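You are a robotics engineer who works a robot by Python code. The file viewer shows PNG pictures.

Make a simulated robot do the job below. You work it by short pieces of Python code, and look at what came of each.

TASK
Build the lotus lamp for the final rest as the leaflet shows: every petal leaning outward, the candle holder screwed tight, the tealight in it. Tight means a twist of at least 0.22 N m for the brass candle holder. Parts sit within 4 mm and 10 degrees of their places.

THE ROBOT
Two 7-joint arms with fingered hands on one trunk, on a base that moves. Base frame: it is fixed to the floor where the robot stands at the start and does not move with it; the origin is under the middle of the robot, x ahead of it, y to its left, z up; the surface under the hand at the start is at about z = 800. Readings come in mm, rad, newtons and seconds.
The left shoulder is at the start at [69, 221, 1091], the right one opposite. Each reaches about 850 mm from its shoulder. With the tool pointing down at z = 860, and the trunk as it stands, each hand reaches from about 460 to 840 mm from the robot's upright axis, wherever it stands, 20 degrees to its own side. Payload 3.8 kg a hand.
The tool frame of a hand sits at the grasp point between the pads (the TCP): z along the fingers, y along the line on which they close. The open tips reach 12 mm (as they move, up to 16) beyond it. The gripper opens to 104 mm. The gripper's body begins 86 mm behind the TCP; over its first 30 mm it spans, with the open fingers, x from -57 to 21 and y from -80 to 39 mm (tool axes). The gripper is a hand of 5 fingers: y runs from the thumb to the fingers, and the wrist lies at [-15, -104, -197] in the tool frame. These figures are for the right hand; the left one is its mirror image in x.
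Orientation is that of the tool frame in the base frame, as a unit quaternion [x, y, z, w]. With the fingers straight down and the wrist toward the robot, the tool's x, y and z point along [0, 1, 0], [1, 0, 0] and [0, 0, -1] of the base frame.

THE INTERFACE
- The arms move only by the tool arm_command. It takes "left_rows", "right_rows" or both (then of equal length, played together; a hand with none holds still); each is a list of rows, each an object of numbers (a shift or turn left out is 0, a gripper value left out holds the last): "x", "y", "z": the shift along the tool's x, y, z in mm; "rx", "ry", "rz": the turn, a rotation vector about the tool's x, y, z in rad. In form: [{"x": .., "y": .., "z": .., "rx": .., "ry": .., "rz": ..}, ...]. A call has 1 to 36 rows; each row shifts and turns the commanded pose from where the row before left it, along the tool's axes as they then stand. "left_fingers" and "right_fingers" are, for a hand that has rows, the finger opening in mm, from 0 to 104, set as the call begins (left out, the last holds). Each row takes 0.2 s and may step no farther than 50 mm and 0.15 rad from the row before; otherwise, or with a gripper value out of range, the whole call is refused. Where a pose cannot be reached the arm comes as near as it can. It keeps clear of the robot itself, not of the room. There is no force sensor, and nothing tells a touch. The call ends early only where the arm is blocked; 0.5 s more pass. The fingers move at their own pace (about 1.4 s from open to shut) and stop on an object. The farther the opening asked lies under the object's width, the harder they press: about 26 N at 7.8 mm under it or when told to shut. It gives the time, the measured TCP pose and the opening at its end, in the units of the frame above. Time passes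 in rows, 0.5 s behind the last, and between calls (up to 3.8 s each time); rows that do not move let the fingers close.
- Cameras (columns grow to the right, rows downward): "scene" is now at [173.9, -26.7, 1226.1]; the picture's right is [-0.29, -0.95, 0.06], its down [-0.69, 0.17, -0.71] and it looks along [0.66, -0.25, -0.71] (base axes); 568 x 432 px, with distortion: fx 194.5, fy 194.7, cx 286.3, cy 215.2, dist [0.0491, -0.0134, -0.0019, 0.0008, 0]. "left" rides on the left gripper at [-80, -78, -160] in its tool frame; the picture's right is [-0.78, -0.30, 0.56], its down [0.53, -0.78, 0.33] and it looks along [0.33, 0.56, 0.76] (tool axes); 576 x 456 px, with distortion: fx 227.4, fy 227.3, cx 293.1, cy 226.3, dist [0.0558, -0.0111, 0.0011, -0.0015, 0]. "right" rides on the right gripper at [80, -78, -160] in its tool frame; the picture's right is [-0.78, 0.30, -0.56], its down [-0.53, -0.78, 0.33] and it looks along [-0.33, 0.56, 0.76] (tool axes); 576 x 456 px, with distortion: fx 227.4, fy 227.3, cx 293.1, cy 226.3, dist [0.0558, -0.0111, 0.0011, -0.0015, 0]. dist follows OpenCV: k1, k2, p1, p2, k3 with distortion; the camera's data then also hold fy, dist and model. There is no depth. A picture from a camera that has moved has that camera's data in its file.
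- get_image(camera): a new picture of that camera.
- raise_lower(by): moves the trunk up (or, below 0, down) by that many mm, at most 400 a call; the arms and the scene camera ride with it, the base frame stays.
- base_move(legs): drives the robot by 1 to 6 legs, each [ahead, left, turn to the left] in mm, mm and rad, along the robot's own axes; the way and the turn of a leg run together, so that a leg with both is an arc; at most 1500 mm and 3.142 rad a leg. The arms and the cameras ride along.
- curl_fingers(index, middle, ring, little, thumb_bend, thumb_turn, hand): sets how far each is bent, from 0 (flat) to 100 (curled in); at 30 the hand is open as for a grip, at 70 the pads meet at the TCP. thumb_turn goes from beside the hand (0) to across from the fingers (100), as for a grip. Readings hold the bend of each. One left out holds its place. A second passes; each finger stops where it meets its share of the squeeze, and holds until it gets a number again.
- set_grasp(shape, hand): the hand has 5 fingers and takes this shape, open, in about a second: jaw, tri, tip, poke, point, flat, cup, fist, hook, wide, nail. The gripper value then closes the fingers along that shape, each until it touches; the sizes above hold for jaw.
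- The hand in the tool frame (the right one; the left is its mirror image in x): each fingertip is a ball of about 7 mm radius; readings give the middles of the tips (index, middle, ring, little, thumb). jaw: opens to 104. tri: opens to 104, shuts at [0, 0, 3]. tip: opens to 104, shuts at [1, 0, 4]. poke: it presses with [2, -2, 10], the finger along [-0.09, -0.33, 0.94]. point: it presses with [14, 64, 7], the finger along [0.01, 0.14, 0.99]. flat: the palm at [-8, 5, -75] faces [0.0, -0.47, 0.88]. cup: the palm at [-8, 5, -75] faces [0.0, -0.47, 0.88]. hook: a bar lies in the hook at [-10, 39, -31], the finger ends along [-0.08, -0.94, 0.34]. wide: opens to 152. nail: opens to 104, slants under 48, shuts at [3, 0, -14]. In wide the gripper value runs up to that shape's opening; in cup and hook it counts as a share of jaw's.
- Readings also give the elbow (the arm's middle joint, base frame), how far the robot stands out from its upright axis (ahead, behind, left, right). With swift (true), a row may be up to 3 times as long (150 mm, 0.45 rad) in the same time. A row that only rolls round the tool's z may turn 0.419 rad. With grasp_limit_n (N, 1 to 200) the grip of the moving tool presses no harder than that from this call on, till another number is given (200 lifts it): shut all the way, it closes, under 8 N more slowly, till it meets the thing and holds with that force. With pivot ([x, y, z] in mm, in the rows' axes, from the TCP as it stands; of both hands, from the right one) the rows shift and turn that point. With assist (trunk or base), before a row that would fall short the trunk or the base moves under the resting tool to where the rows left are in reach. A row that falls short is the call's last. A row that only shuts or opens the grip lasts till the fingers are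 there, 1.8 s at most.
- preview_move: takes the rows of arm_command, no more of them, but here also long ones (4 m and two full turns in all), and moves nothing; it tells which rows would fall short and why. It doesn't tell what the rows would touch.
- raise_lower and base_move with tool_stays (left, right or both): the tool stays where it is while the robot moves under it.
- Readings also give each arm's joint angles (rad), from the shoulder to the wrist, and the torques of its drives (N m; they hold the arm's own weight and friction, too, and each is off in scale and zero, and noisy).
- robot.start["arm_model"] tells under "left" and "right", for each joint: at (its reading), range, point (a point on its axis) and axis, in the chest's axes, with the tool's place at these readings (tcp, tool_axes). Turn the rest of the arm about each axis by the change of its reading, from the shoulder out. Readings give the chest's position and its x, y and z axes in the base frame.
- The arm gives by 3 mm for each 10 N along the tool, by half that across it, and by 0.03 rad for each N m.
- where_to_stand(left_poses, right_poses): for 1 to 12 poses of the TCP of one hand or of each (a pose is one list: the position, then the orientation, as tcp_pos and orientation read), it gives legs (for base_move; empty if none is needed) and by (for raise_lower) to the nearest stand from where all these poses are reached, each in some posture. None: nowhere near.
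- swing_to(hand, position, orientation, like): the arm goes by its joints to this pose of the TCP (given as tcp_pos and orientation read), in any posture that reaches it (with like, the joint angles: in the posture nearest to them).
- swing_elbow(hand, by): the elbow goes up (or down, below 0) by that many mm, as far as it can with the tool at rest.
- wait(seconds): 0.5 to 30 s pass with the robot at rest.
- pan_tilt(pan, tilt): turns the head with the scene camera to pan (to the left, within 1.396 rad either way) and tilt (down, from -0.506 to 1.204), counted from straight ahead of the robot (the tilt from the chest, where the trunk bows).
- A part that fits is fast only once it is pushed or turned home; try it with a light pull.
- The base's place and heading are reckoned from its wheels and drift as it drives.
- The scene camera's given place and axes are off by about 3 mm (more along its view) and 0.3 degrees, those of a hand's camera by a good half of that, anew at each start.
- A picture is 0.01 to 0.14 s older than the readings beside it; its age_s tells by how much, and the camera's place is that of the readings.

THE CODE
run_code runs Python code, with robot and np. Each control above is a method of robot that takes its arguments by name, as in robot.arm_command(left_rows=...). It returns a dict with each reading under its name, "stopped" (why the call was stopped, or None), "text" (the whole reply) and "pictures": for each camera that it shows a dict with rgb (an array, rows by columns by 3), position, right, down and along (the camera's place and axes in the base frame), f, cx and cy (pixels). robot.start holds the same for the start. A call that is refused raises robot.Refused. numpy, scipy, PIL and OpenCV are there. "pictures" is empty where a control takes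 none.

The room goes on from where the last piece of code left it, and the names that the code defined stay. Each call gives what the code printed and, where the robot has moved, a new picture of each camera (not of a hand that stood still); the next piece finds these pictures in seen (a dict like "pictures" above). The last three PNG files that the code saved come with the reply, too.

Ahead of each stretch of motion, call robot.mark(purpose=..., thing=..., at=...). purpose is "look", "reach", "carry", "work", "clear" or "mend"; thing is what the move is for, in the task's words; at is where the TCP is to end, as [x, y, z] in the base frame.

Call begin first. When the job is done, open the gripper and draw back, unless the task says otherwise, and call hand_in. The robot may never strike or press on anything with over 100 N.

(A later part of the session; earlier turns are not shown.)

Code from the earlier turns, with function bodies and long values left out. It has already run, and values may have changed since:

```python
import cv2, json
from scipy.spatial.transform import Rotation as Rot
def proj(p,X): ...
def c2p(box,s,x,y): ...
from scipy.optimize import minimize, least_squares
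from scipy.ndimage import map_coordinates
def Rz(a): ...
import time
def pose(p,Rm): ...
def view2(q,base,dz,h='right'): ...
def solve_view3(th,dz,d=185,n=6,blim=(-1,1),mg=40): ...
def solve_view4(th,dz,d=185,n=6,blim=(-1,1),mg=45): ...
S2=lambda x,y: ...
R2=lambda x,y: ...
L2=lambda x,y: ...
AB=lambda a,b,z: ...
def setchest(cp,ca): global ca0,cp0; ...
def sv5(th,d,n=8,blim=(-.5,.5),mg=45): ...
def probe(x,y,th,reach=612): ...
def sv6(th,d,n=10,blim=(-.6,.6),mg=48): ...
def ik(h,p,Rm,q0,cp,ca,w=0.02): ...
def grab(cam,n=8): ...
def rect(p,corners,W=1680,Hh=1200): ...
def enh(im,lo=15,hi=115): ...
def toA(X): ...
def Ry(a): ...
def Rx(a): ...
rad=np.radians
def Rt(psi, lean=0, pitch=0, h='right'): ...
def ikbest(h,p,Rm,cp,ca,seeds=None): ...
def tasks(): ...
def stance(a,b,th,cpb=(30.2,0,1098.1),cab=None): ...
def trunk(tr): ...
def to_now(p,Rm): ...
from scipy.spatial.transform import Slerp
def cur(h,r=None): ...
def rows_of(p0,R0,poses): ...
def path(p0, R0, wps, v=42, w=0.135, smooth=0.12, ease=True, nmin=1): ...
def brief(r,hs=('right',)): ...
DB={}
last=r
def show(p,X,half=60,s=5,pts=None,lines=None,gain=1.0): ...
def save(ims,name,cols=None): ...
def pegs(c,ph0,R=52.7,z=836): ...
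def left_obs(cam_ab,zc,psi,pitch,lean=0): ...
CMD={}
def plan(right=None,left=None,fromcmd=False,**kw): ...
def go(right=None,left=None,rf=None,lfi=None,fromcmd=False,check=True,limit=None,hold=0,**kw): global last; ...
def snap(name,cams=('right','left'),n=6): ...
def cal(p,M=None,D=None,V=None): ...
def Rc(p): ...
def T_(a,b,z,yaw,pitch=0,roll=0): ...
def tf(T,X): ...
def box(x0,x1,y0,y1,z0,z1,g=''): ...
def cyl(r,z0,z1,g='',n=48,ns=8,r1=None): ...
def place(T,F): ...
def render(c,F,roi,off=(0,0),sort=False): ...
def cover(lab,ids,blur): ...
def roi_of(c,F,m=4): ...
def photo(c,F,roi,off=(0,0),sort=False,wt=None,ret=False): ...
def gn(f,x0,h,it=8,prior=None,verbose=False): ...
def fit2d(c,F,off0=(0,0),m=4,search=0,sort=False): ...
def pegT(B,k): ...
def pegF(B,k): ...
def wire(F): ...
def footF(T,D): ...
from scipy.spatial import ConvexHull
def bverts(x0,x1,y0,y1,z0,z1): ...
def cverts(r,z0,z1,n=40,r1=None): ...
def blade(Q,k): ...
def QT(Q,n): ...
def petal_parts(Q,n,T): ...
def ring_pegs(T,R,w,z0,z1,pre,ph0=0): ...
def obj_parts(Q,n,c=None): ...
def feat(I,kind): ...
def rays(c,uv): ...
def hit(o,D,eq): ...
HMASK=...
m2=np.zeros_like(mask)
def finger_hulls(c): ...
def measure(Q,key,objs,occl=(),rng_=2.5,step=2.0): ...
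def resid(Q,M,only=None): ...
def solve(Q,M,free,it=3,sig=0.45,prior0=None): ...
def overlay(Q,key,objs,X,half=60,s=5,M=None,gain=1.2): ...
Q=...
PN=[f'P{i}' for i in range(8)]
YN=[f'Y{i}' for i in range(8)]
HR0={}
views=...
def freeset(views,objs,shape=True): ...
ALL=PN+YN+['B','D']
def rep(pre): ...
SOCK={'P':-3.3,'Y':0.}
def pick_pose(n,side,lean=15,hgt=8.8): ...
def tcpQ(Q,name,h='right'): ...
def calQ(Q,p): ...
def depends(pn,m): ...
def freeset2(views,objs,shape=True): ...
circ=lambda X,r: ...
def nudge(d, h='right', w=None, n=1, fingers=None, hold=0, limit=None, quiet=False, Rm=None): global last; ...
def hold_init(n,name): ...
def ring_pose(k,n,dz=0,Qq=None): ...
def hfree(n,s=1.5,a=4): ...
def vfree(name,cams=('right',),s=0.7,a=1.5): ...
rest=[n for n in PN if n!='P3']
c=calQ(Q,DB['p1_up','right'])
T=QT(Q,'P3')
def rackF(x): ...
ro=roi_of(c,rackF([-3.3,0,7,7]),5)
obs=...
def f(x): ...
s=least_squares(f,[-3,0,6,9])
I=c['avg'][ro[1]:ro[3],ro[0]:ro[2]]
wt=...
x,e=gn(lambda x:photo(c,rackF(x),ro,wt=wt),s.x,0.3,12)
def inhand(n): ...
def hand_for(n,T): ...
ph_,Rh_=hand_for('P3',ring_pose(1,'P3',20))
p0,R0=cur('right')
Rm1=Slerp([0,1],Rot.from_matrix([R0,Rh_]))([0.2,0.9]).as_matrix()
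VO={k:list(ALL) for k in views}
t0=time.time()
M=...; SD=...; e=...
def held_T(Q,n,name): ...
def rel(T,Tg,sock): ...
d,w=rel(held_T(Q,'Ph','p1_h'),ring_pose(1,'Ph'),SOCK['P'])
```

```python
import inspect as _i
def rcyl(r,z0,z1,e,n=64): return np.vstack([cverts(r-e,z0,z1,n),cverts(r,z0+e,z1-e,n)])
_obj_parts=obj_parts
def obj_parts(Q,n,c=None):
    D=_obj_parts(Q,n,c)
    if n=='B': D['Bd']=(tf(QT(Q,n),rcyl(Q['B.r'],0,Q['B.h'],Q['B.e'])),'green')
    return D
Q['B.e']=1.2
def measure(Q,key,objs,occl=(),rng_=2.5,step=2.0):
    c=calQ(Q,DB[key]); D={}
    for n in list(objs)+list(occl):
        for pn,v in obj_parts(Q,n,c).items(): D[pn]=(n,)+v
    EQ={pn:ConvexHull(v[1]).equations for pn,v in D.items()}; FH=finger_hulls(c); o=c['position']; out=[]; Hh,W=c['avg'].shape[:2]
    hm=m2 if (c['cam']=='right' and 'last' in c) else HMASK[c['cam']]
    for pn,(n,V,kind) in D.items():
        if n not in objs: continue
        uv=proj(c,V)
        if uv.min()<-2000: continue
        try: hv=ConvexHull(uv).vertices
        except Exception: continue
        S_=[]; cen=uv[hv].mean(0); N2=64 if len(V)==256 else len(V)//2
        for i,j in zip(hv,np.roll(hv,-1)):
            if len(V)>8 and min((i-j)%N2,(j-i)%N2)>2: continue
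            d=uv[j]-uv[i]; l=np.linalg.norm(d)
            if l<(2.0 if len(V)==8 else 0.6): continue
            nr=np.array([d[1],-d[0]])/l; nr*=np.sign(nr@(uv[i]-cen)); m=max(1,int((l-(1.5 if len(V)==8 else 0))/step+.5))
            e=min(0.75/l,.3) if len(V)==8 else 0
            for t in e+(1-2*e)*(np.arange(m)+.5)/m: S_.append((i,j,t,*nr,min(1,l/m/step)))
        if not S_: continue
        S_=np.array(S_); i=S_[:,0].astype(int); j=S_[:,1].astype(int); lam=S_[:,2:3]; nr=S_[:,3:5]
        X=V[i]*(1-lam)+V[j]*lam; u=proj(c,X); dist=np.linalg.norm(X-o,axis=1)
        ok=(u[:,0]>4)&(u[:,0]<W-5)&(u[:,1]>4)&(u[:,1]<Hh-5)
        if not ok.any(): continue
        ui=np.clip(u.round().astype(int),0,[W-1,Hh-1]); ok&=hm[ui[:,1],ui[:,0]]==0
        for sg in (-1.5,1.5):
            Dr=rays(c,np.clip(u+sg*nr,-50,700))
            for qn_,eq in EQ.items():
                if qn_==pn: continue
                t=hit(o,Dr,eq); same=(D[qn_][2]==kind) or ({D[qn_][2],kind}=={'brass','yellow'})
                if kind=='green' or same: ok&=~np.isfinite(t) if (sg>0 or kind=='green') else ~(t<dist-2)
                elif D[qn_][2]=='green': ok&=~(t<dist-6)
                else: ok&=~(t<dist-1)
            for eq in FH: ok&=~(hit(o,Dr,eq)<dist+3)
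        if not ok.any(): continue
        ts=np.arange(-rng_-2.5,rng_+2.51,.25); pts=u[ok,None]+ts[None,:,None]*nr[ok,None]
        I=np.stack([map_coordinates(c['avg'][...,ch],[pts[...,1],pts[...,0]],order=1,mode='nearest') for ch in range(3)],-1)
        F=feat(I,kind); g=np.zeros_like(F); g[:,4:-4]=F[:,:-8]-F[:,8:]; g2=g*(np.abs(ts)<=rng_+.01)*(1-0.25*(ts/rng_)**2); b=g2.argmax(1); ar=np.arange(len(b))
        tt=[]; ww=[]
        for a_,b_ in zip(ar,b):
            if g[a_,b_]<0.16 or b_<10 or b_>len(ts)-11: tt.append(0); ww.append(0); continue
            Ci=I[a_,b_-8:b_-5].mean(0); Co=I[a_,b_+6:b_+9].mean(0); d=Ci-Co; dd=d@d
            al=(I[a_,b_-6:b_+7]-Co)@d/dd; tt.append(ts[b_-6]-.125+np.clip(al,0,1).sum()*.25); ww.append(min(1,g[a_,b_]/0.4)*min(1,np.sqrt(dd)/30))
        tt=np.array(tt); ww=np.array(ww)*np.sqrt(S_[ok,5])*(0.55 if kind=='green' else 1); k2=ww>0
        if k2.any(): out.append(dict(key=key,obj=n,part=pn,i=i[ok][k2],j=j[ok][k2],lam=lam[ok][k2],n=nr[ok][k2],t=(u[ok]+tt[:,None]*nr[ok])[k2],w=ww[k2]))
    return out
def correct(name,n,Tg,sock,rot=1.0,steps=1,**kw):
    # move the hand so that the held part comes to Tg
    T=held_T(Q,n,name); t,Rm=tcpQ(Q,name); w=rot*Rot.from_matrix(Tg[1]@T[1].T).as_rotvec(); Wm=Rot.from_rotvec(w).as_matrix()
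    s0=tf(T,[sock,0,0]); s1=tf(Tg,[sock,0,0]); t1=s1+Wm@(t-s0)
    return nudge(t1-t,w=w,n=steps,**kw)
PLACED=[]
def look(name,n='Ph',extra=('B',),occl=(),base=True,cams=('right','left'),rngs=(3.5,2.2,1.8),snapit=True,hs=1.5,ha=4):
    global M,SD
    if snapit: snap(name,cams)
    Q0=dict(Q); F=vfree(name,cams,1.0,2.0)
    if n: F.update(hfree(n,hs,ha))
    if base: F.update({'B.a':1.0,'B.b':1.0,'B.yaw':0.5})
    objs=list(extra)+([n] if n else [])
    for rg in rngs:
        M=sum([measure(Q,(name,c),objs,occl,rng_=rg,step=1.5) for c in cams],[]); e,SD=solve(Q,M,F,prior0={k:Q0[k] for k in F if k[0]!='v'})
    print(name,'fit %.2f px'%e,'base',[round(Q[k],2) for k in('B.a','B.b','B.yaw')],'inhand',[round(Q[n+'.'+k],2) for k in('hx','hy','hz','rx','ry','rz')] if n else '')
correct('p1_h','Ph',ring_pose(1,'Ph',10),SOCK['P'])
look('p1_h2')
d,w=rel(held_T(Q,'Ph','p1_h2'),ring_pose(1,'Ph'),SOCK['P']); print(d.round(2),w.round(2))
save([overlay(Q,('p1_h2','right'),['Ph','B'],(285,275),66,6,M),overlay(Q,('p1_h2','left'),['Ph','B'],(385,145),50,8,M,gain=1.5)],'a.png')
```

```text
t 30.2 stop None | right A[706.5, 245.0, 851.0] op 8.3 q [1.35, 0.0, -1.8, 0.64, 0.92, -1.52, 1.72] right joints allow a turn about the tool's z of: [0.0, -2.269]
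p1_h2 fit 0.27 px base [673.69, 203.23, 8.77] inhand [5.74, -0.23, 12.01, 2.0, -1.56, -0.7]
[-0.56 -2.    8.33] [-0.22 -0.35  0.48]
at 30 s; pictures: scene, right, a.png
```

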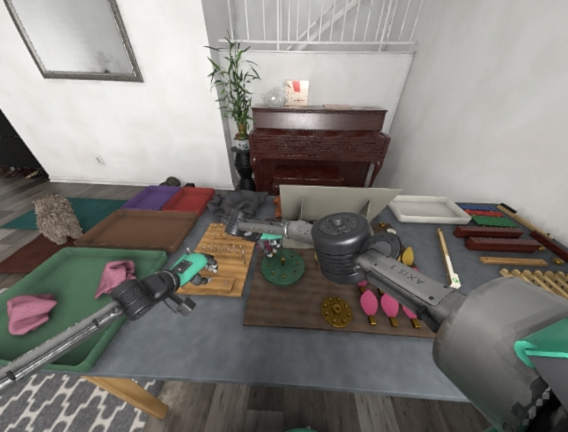

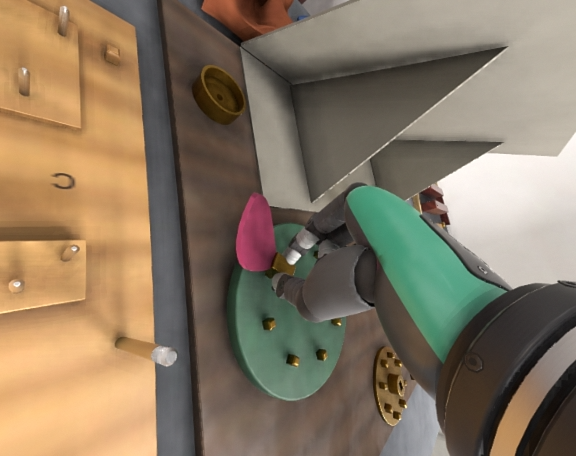

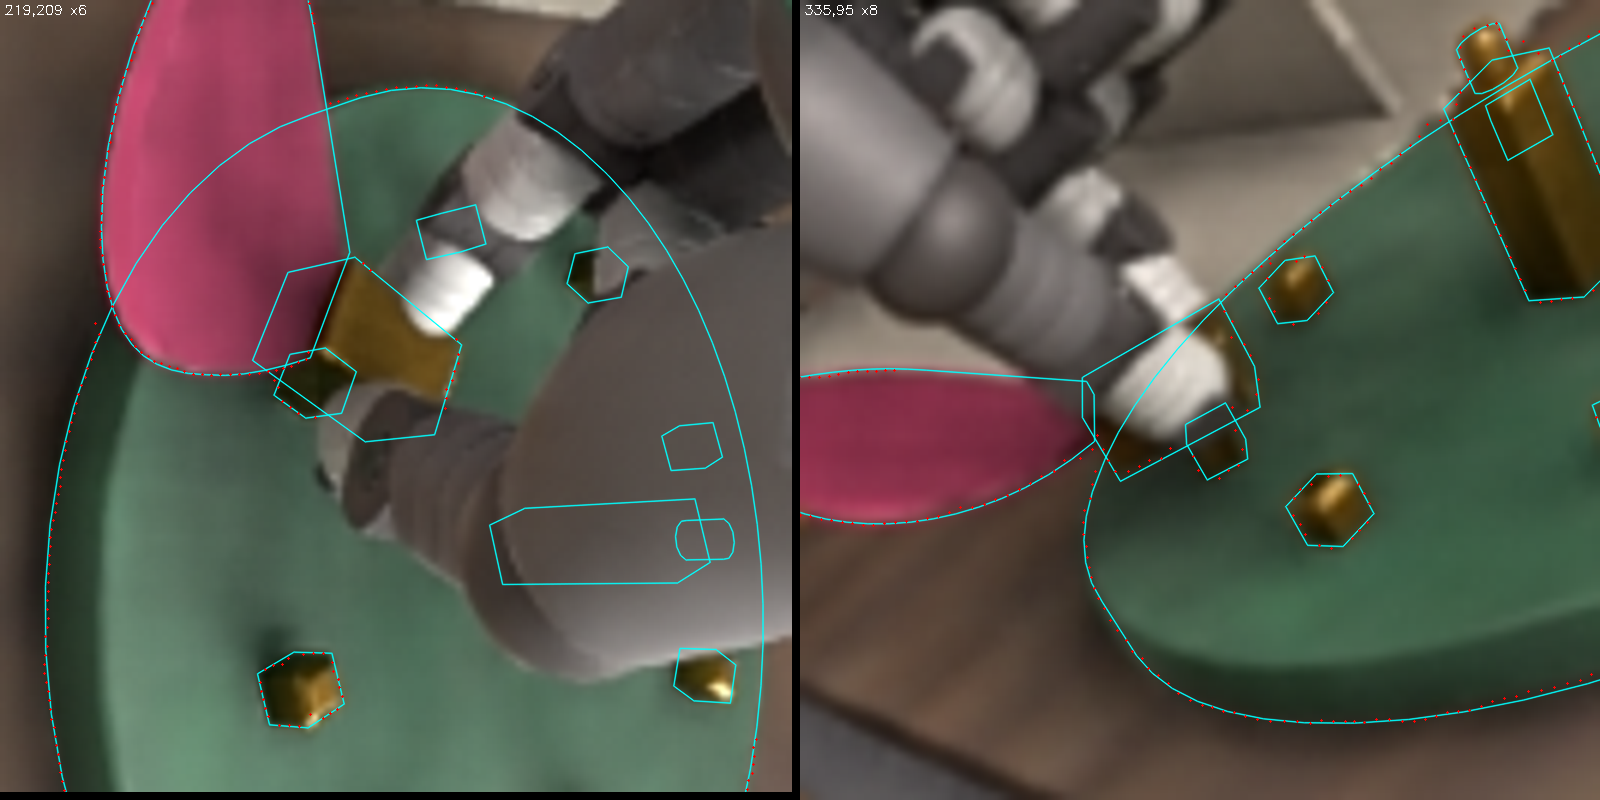

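```python
VO['p1_h2','right']=['B','D','Ph']; VO['p1_h2','left']=['B','Ph']+YN[:2]
for rg in (2,2):
    M=sum([measure(Q,k,o,rng_=rg,step=3 if not k[0].startswith('p1_h') else 1.5) for k,o in VO.items()],[])
    F=freeset2(list(VO),ALL); F.update(hfree('Ph',2,5)); F['B.e']=1; e,SD=solve(Q,M,F); print(e)
for pre in ['zb','m.r','m.l','B.','Ph','P.','v.p1_h']: rep(pre)
for nm in ['p1_h','p1_h2']:
    d,w=rel(held_T(Q,'Ph',nm),ring_pose(1,'Ph'),SOCK['P']); print(nm,d.round(2),w.round(2),'tcp',toA(tcpQ(Q,nm)[0]).round(2),'given',toA(tcpQ({},nm)[0]).round(2))
print(toA(CMD['right'][0]).round(2))
```

```text
0.2074977207797058
0.2086860996307196
{'zb': (813.11, 0.87)}
{'m.right.0': (1.41, 0.78), 'm.right.1': (0.45, 0.53), 'm.right.2': (2.03, 0.66), 'm.right.3': (-0.29, 1.05), 'm.right.4': (3.92, 1.05), 'm.right.5': (-1.45, 1.06)}
{'m.left.0': (1.92, 0.84), 'm.left.1': (-0.14, 0.84), 'm.left.2': (-2.96, 0.85), 'm.left.3': (0.69, 1.38), 'm.left.4': (3.88, 1.37), 'm.left.5': (0.48, 1.2)}
{'B.a': (673.55, 0.53), 'B.b': (202.75, 0.58), 'B.yaw': (8.8, 0.11), 'B.r': (79.45, 0.18), 'B.h': (15.65, 0.24), 'B.R': (52.9, 0.11), 'B.pw': (6.75, 0.09), 'B.ph': (7.8, 0.17), 'B.sw': (9.56, 0.13), 'B.sh': (33.98, 0.57), 'B.syaw': (-2.33, 4.83), 'B.th': (6.85, 0.69), 'B.tr': (2.85, 0.22), 'B.e': (1.33, 0.32)}
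{'Ph.hx': (5.52, 0.56), 'Ph.hy': (-0.36, 0.52), 'Ph.hz': (12.81, 0.87), 'Ph.rx': (2.27, 0.34), 'Ph.ry': (-1.63, 0.21), 'Ph.rz': (-0.41, 0.36)}
{'P.L': (23.48, 0.17), 'P.W': (14.2, 0.09), 'P.H': (14.02, 0.25), 'P.z0': (10.63, 0.23), 'P.Lb': (74.34, 0.35), 'P.al0': (0.93, 0.94), 'P.al1': (69.34, 0.93), 'P.t': (2.82, 0.19), 'P.cup': (4.53, 0.31), 'P.w0': (8.28, 0.18), 'P.w1': (17.51, 0.11), 'P.w2': (23.21, 0.09), 'P.w3': (25.19, 0.07), 'P.w4': (22.6, 0.1), 'P.w5': (14.88, 0.15), 'P.w6': (0.6, 0.27)}
{'v.p1_h.right.0': (-1.0, 0.43), 'v.p1_h.right.1': (-0.71, 0.47), 'v.p1_h.right.2': (0.28, 0.46), 'v.p1_h.right.3': (0.64, 1.24), 'v.p1_h.right.4': (-0.06, 1.2), 'v.p1_h.right.5': (-0.17, 1.23), 'v.p1_h.left.0': (0.16, 0.46), 'v.p1_h.left.1': (0.05, 0.46), 'v.p1_h.left.2': (-0.16, 0.53), 'v.p1_h.left.3': (0.11, 1.09), 'v.p1_h.left.4': (0.19, 1.13), 'v.p1_h.left.5': (0.55, 1.01), 'v.p1_h2.right.0': (-0.28, 0.43), 'v.p1_h2.right.1': (0.04, 0.47), 'v.p1_h2.right.2': (-0.08, 0.45), 'v.p1_h2.right.3': (0.05, 1.24), 'v.p1_h2.right.4': (0.01, 1.2), 'v.p1_h2.right.5': (-0.38, 1.19), 'v.p1_h2.left.0': (0.29, 0.46), 'v.p1_h2.left.1': (-0.08, 0.45), 'v.p1_h2.left.2': (-0.07, 0.53), 'v.p1_h2.left.3': (0.17, 1.08), 'v.p1_h2.left.4': (0.22, 1.14), 'v.p1_h2.left.5': (0.56, 1.01)}
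p1_h [ 5.22  3.7  16.63] [-0.23  0.64 -1.2 ] tcp [705.48 252.91 859.11] given [704.45 252.47 859.86]
p1_h2 [-0.35 -1.85  8.17] [-0.03 -0.23  0.12] tcp [706.56 244.96 850.66] given [706.56 244.72 850.8 ]
[706.35 242.17 854.68]
at 30 s; pictures: none, as the robot has not moved
```

```python
def status(name,k,n='Ph',Tg=None):
    d,w=rel(held_T(Q,n,name),Tg or ring_pose(k,n),SOCK[n[0]]); print('   socket-peg (rad,tan,up)',d.round(2),'deg',w.round(2),'tcp',toA(tcpQ(Q,name)[0]).round(2),'cmd',toA(CMD['right'][0]).round(2)); return d,w
correct('p1_h2','Ph',ring_pose(1,'Ph',8.0),SOCK['P'],rot=0)
look('p1_h3',hs=.5,ha=2); status('p1_h3',1)
```

```text
t 30.6 stop None | right A[704.0, 245.8, 852.9] op 8.3 q [1.35, 0.0, -1.8, 0.65, 0.92, -1.53, 1.73] right joints allow a turn about the tool's z of: [0.0, -2.269]
p1_h3 fit 0.23 px base [674.03, 202.21, 8.75] inhand [5.51, -0.2, 12.65, 2.04, -1.59, -0.5]
   socket-peg (rad,tan,up) [0.1  1.15 8.74] deg [-0.23 -0.26  0.3 ] tcp [704.77 246.6  851.08] cmd [705.07 243.54 854.51]
at 31 s; pictures: scene
```

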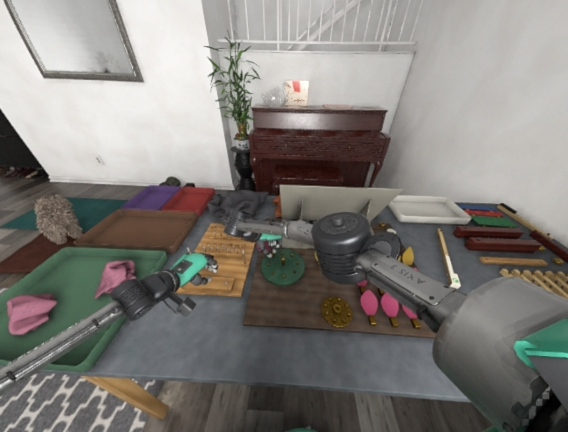

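```python
Qs=dict(Q)
for nm in ['p1_h2','p1_h3','p1_h2','p1_h3']:
    look(nm,snapit=False,hs=.5,ha=2,rngs=(2,2,2)); status(nm,1)
def relcov(name,k,n='Ph',Tg=None):
    names=list(SD); 
    g=lambda Qq:rel(held_T(Qq,n,name),Tg(Qq) if Tg else ring_pose(k,n,0,Qq),SOCK[n[0]])[0]
    return g
# image shifts between the two pictures
def shift(a,b,box):
    A=cv2.cvtColor(a['avg'][box[1]:box[3],box[0]:box[2]],cv2.COLOR_RGB2GRAY); B=cv2.cvtColor(b['avg'][box[1]:box[3],box[0]:box[2]],cv2.COLOR_RGB2GRAY)
    return cv2.findTransformECC(A,B,np.eye(2,3,dtype=np.float32),cv2.MOTION_TRANSLATION,(3,100,1e-6),None,3)[1][:,2].round(2)
a,b=DB['p1_h2','right'],DB['p1_h3','right']
for k in (2,3,4):
    X=tf(QT(Q,'B'),Rz(rad(45*k))@[53,0,19]); u=proj(calQ(Q,a),X); u2=proj(calQ(Q,b),X); o=u.round().astype(int)
    print(k,shift(a,b,(o[0]-10,o[1]-10,o[0]+10,o[1]+10)),(u2-u).round(2))
print('blade in right',shift(a,b,(232,190,280,275)))
a,b=DB['p1_h2','left'],DB['p1_h3','left']
print('left: peg',shift(a,b,(420,135,450,160)),'hand',shift(a,b,(340,110,380,150)),(proj(calQ(Q,b),tcpQ(Q,'p1_h3')[0])-proj(calQ(Q,a),tcpQ(Q,'p1_h2')[0])).round(2))
```

```text
p1_h2 fit 0.25 px base [673.84, 202.63, 8.75] inhand [5.56, -0.26, 12.61, 2.05, -1.7, -0.52]
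   socket-peg (rad,tan,up) [-0.33 -1.92  8.25] deg [-0.23 -0.21  0.32] tcp [706.81 244.76 850.55] cmd [705.07 243.54 854.51]
p1_h3 fit 0.24 px base [674.16, 202.16, 8.74] inhand [5.58, -0.19, 12.54, 1.97, -1.56, -0.57]
   socket-peg (rad,tan,up) [0.17 1.14 8.79] deg [-0.28 -0.29  0.39] tcp [704.89 246.53 851.04] cmd [705.07 243.54 854.51]
p1_h2 fit 0.24 px base [673.91, 202.61, 8.75] inhand [5.6, -0.23, 12.5, 2.0, -1.68, -0.62]
   socket-peg (rad,tan,up) [-0.3  -1.95  8.32] deg [-0.26 -0.23  0.42] tcp [706.87 244.72 850.53] cmd [705.07 243.54 854.51]
p1_h3 fit 0.24 px base [674.19, 202.16, 8.75] inhand [5.6, -0.2, 12.48, 1.96, -1.55, -0.6]
   socket-peg (rad,tan,up) [0.18 1.14 8.82] deg [-0.28 -0.3   0.42] tcp [704.92 246.51 851.02] cmd [705.07 243.54 854.51]
2 [ 1.25 -4.09] [ 0.89 -3.19]
3 [ 0.82 -4.12] [ 0.56 -3.48]
4 [ 0.43 -3.54] [ 0.18 -2.99]
blade in right [ 0.28 -0.74]
left: peg [ 0.32 -0.46] hand [-0.14  0.6 ] [-0.28  0.74]
at 31 s; pictures: none, as the robot has not moved
```

```python
robot.mark(purpose="work",thing="pink petal",at=hand_for('Ph',ring_pose(1,'Ph',0))[0].tolist())
Tg=ring_pose(1,'Ph'); 
def seq(ds,h='right',fingers=None,limit=None,hold=0):
    global last
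    p0,R0=CMD[h]; ps=[]; p=p0
    for d in ds: p=p+np.array(d,float); ps.append((p,R0))
    B={h+'_rows':rows_of(p0,R0,ps)+[{}]*hold}
    if fingers is not None: B[h+'_fingers']=fingers
    if limit is not None: B['grasp_limit_n']=limit
    last=robot.arm_command(**B); CMD[h]=ps[-1]; brief(last,(h,))
tq0=np.array(last['right_joint torques'])
seq([Tg[1]@[-0.15,-0.9,-0.8],[0,0,-2],[0,0,-2]])
print(np.array(last['right_joint torques'])-tq0)
look('p1_i',hs=1,ha=4); status('p1_i',1)
def both(name,objs,X,hr=66,hl=50,fn='a.png'): save([overlay(Q,(name,'right'),objs,X,hr,800//(2*hr),M),overlay(Q,(name,'left'),objs,X,hl,800//(2*hl),M,gain=1.6)],fn)
both('p1_i',['Ph','B'],Tg[0])
```

```text
t 31.8 stop None | right A[705.5, 246.7, 847.0] op 8.4 q [1.34, -0.01, -1.8, 0.62, 0.92, -1.51, 1.72] right joints allow a turn about the tool's z of: [0.0, -2.269]
[-0.04  0.98 -0.66 -0.82 -0.45 -0.25  0.02]
p1_i fit 0.23 px base [674.06, 202.54, 8.77] inhand [5.68, -0.45, 12.24, 2.09, -1.21, -0.08]
   socket-peg (rad,tan,up) [ 0.57 -0.44  3.73] deg [-0.23 -0.62 -0.13] tcp [706.45 246.01 845.74] cmd [705.7  242.89 849.71]
at 32 s; pictures: scene, right, a.png
```

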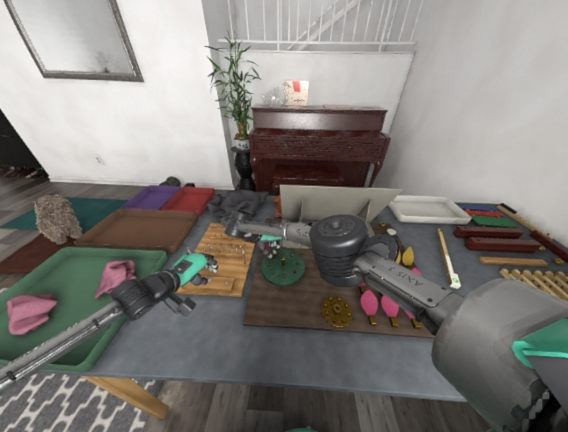

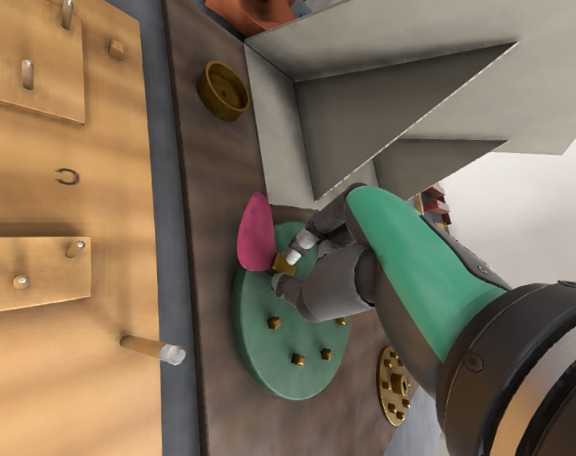

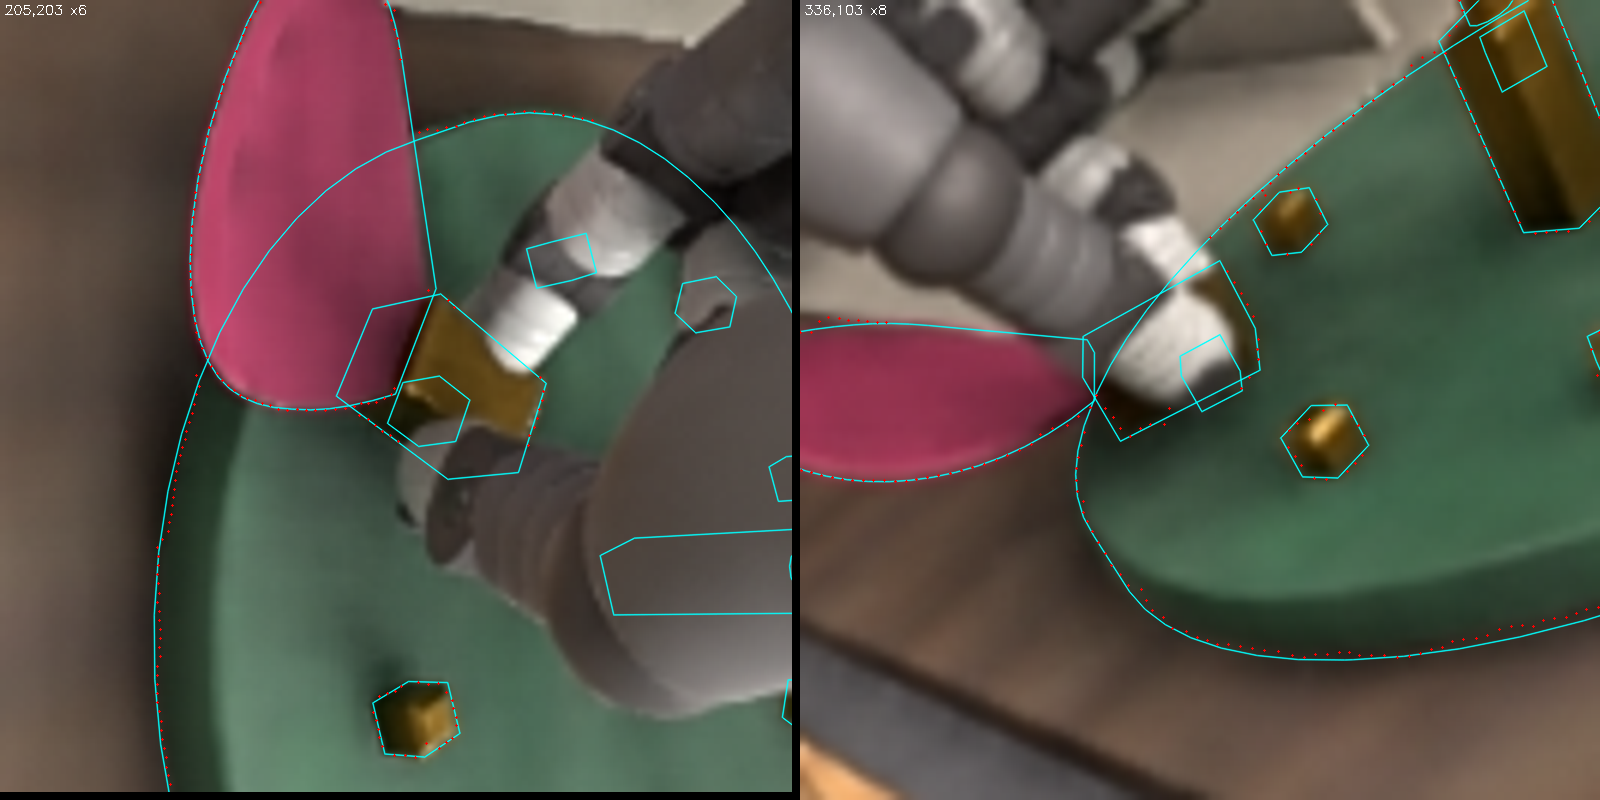

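```python
tq0=np.array(last['right_joint torques'])
seq([[0,0,-2.5],[0,0,-2.5],[0,0,-2],[0,0,-1]])
print(np.array(last['right_joint torques'])-tq0,last['right_fingertips'][0],last['right_fingertips'][4])
look('p1_s',hs=1.5,ha=4); status('p1_s',1)
both('p1_s',['Ph','B'],Tg[0])
```

```text
t 32.6 stop None | right A[705.5, 244.6, 842.0] op 8.6 q [1.32, -0.03, -1.8, 0.58, 0.91, -1.5, 1.71] right joints allow a turn about the tool's z of: [0.0, -2.094]
[-2.79  0.14 -0.47 -0.22  0.47  0.69 -0.04] [1.0, 10.6, 3.6] [0.7, -11.2, 2.9]
p1_s fit 0.22 px base [673.67, 202.39, 8.68] inhand [5.72, -0.65, 11.6, 1.74, -1.81, -0.28]
   socket-peg (rad,tan,up) [ 0.62 -0.42 -0.17] deg [-0.7  -0.14  0.06] tcp [706.15 245.59 841.2 ] cmd [705.7  242.89 841.71]
at 33 s; pictures: scene, right, a.png
```

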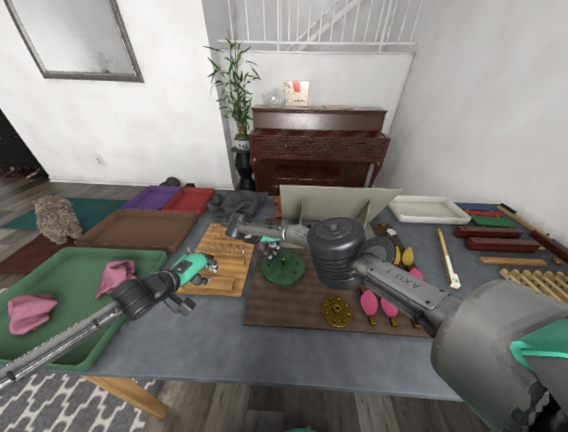

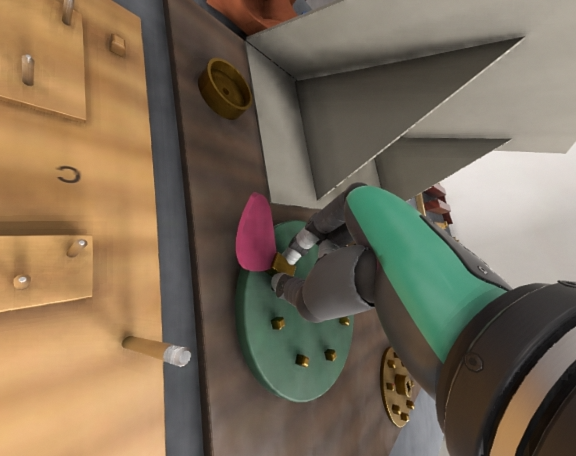

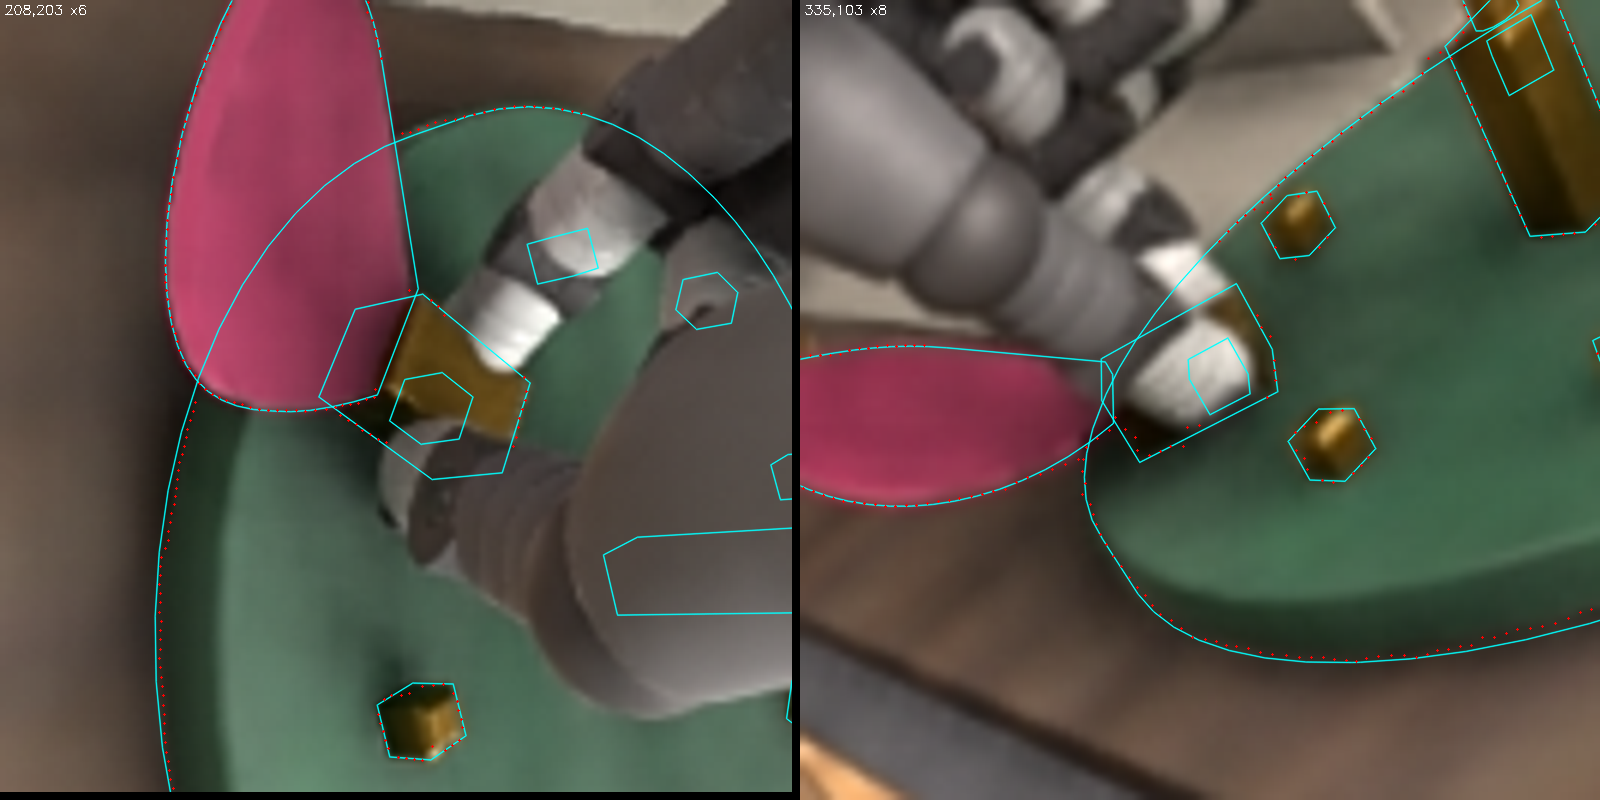

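```python
seq([[0,0,3.5],[0,0,2.5]])
print(np.array(last['right_joint torques'])-tq0,last['right_fingertips'][0],last['right_fingertips'][4])
look('p1_p',hs=1.5,ha=4); status('p1_p',1)
both('p1_p',['Ph','B'],Tg[0])
```

```text
t 33.5 stop None | right A[705.8, 246.1, 843.4] op 8.3 q [1.33, -0.02, -1.79, 0.59, 0.91, -1.5, 1.71] right joints allow a turn about the tool's z of: [0.0, -2.094]
[ 0.96  0.87  0.09 -0.6  -0.56  0.06  0.01] [1.0, 10.6, 3.6] [0.7, -11.2, 2.9]
p1_p fit 0.24 px base [673.37, 202.8, 8.74] inhand [5.75, -0.76, 12.04, 1.8, -1.54, -0.2]
   socket-peg (rad,tan,up) [ 0.73 -0.37  0.54] deg [-0.52 -0.27  0.1 ] tcp [705.98 246.15 842.36] cmd [705.7  242.89 847.71]
at 33 s; pictures: scene, a.png
```

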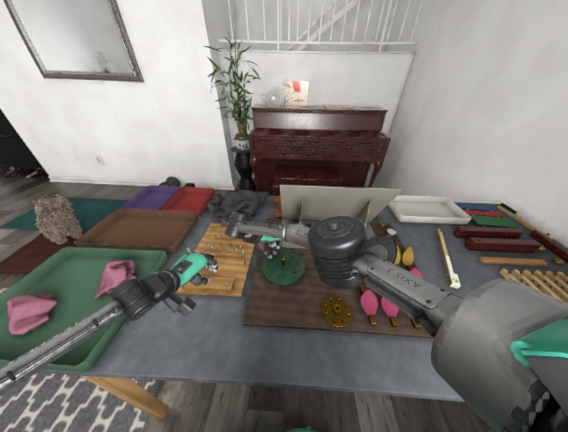

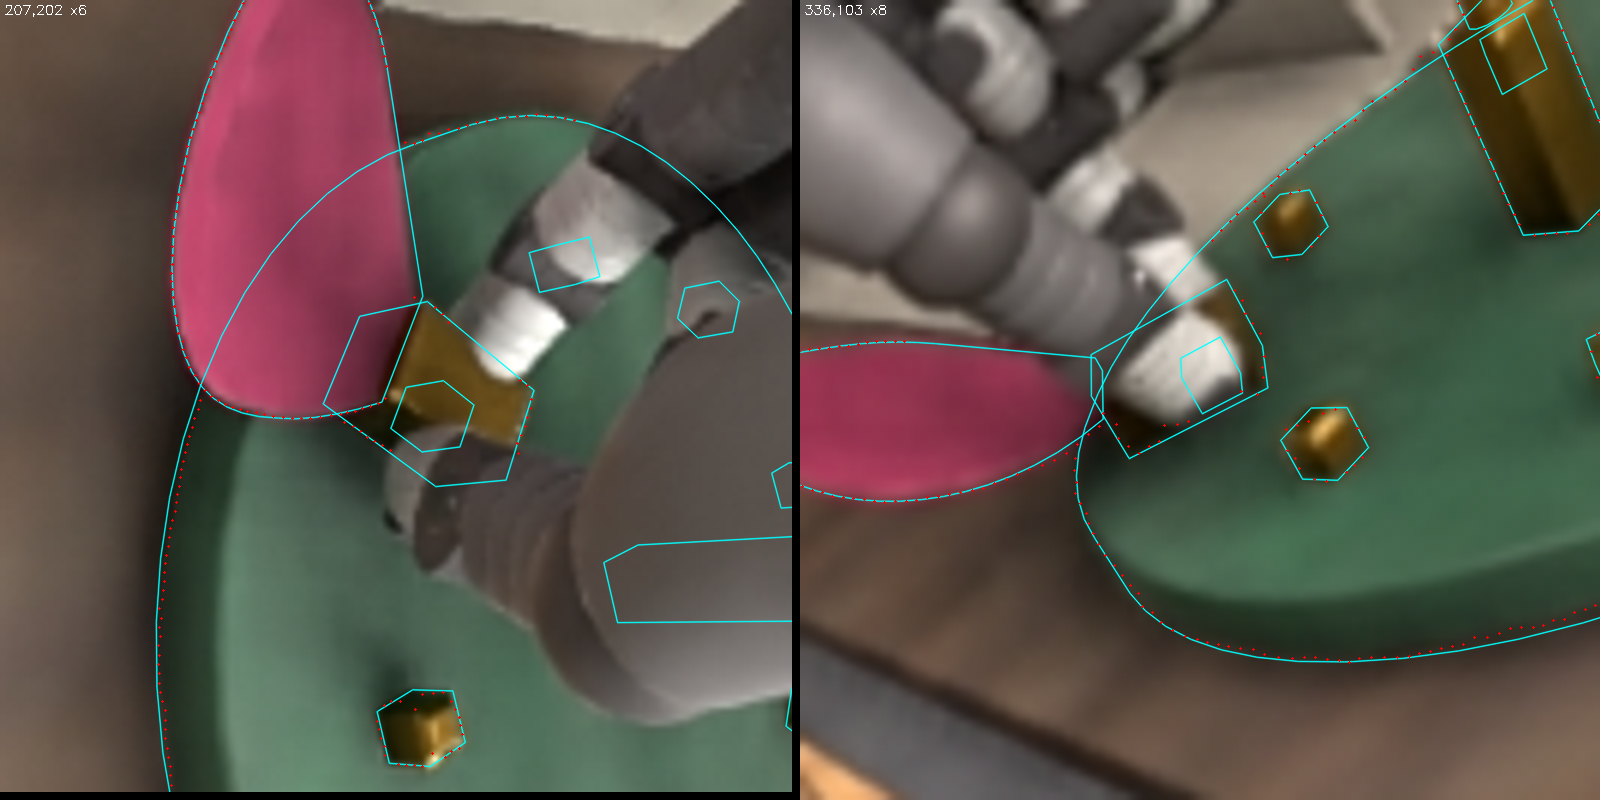

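```python
seq([[0,0,3]])
print(np.array(last['right_joint torques'])-tq0,last['right_fingertips'][0],last['right_fingertips'][4])
look('p1_p2',hs=1.5,ha=4); status('p1_p2',1)
both('p1_p2',['Ph','B'],Tg[0])
```

```text
t 34.1 stop None | right A[706.2, 244.2, 846.9] op 8.3 q [1.33, -0.0, -1.79, 0.62, 0.91, -1.52, 1.72] right joints allow a turn about the tool's z of: [0.0, -2.269]
[ 0.29  0.35  0.2  -1.18 -0.5  -0.02 -0.02] [1.0, 10.6, 3.6] [0.7, -11.2, 2.9]
p1_p2 fit 0.23 px base [673.77, 202.96, 8.37] inhand [6.2, -0.87, 12.06, 2.31, -0.88, 0.25]
   socket-peg (rad,tan,up) [ 0.56 -0.34  3.5 ] deg [-0.09 -0.91 -0.05] tcp [706.41 245.55 845.48] cmd [705.7  242.89 850.71]
at 34 s; pictures: scene, right, a.png
```

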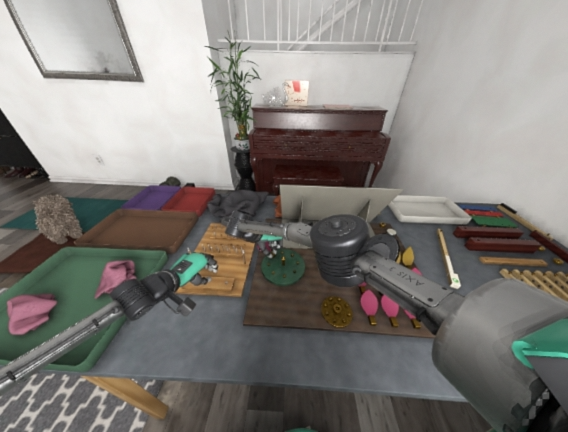

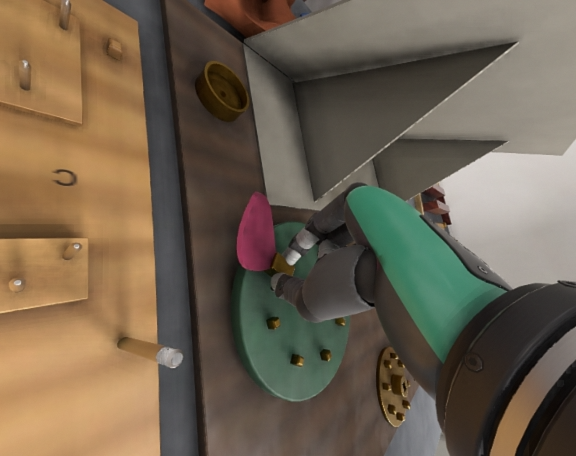

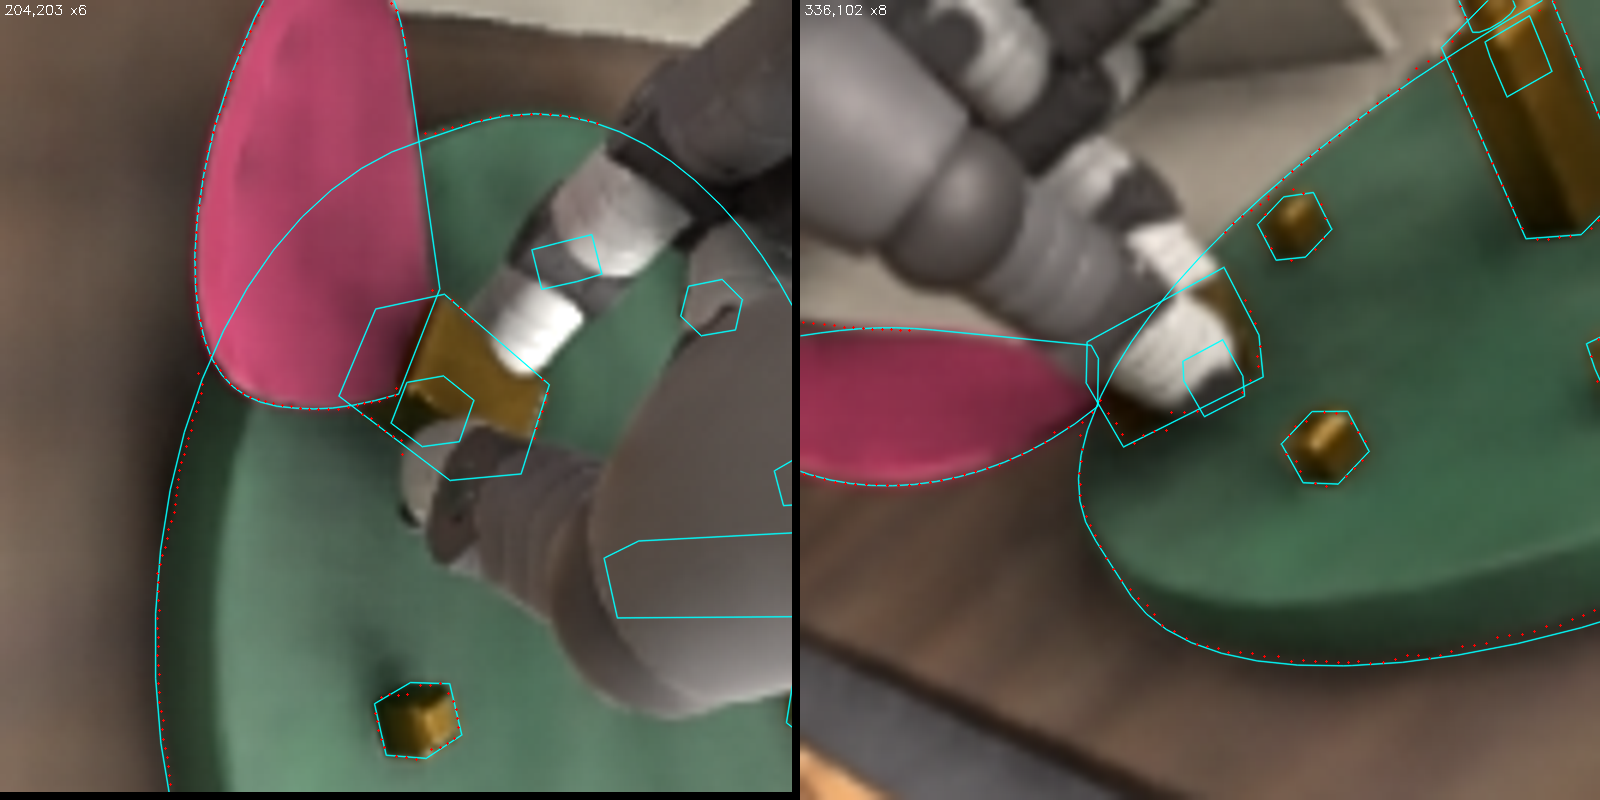

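```python
robot.mark(purpose="mend",thing="pink petal",at=hand_for('Ph',ring_pose(1,'Ph',0))[0].tolist())
SOCK['P']=-3.9
seq([[0,0,3],[0,0,3]])
look('p1_c',hs=1,ha=3); d,w=status('p1_c',1)
```

```text
t 34.8 stop None | right A[707.3, 244.2, 854.5] op 8.3 q [1.35, 0.01, -1.79, 0.65, 0.91, -1.53, 1.72] right joints allow a turn about the tool's z of: [0.0, -2.269]
p1_c fit 0.22 px base [673.55, 202.59, 8.34] inhand [6.21, -0.48, 12.37, 2.1, -1.27, 0.27]
   socket-peg (rad,tan,up) [ 0.06 -1.42 10.47] deg [-0.36 -0.62 -0.12] tcp [706.71 244.71 852.72] cmd [705.7  242.89 856.71]
at 35 s; pictures: scene, right
```

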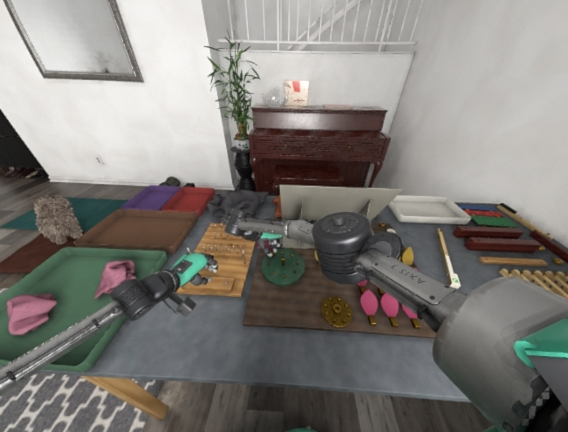

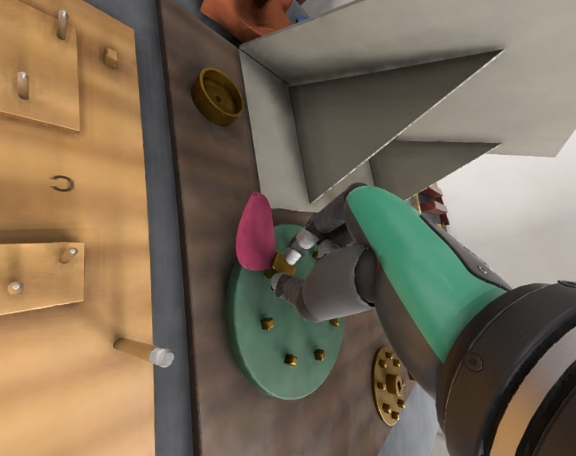

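```python
Tg=ring_pose(1,'Ph')
seq([Tg[1]@[0,0.8,-2],[0,0,-2.5],[0,0,-2.5]])
look('p1_d',hs=1,ha=3); d,w=status('p1_d',1)
if d[2]<5.2:
    tq0=np.array(last['right_joint torques'])
    seq([[0,0,-d[2]],[0,0,-3],[0,0,-3],[0,0,-3]],hold=1)
    print(np.array(last['right_joint torques'])-tq0,last['right_fingertips'][0],last['right_fingertips'][4])
    look('p1_e',hs=1.5,ha=4); d,w=status('p1_e',1)
    both('p1_e',['Ph','B'],Tg[0])
```

```text
t 35.7 stop None | right A[706.7, 244.6, 846.5] op 8.3 q [1.33, -0.01, -1.79, 0.61, 0.91, -1.52, 1.71] right joints allow a turn about the tool's z of: [0.0, -2.269]
p1_d fit 0.23 px base [673.55, 202.92, 8.36] inhand [5.94, -0.51, 12.09, 1.84, -1.56, 0.26]
   socket-peg (rad,tan,up) [ 0.27 -0.41  3.59] deg [-0.63 -0.16 -0.07] tcp [706.17 246.01 845.49] cmd [705.06 243.37 849.71]
t 36.8 stop None | right A[706.1, 245.1, 841.4] op 8.4 q [1.31, -0.04, -1.79, 0.55, 0.9, -1.49, 1.7] right joints allow a turn about the tool's z of: [0.0, -2.094]
[-6.07 -0.36 -0.67  0.89  2.3   0.93 -0.07] [1.0, 10.6, 3.6] [-1.1, -12.3, 2.9]
p1_e fit 0.22 px base [673.44, 202.79, 8.28] inhand [5.08, -0.46, 11.15, 2.06, -1.99, 0.05]
   socket-peg (rad,tan,up) [ 0.25 -0.32 -0.35] deg [-0.66 -0.1  -0.02] tcp [706.31 246.34 840.42] cmd [705.06 243.37 837.12]
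at 37 s; pictures: scene, right, a.png
```

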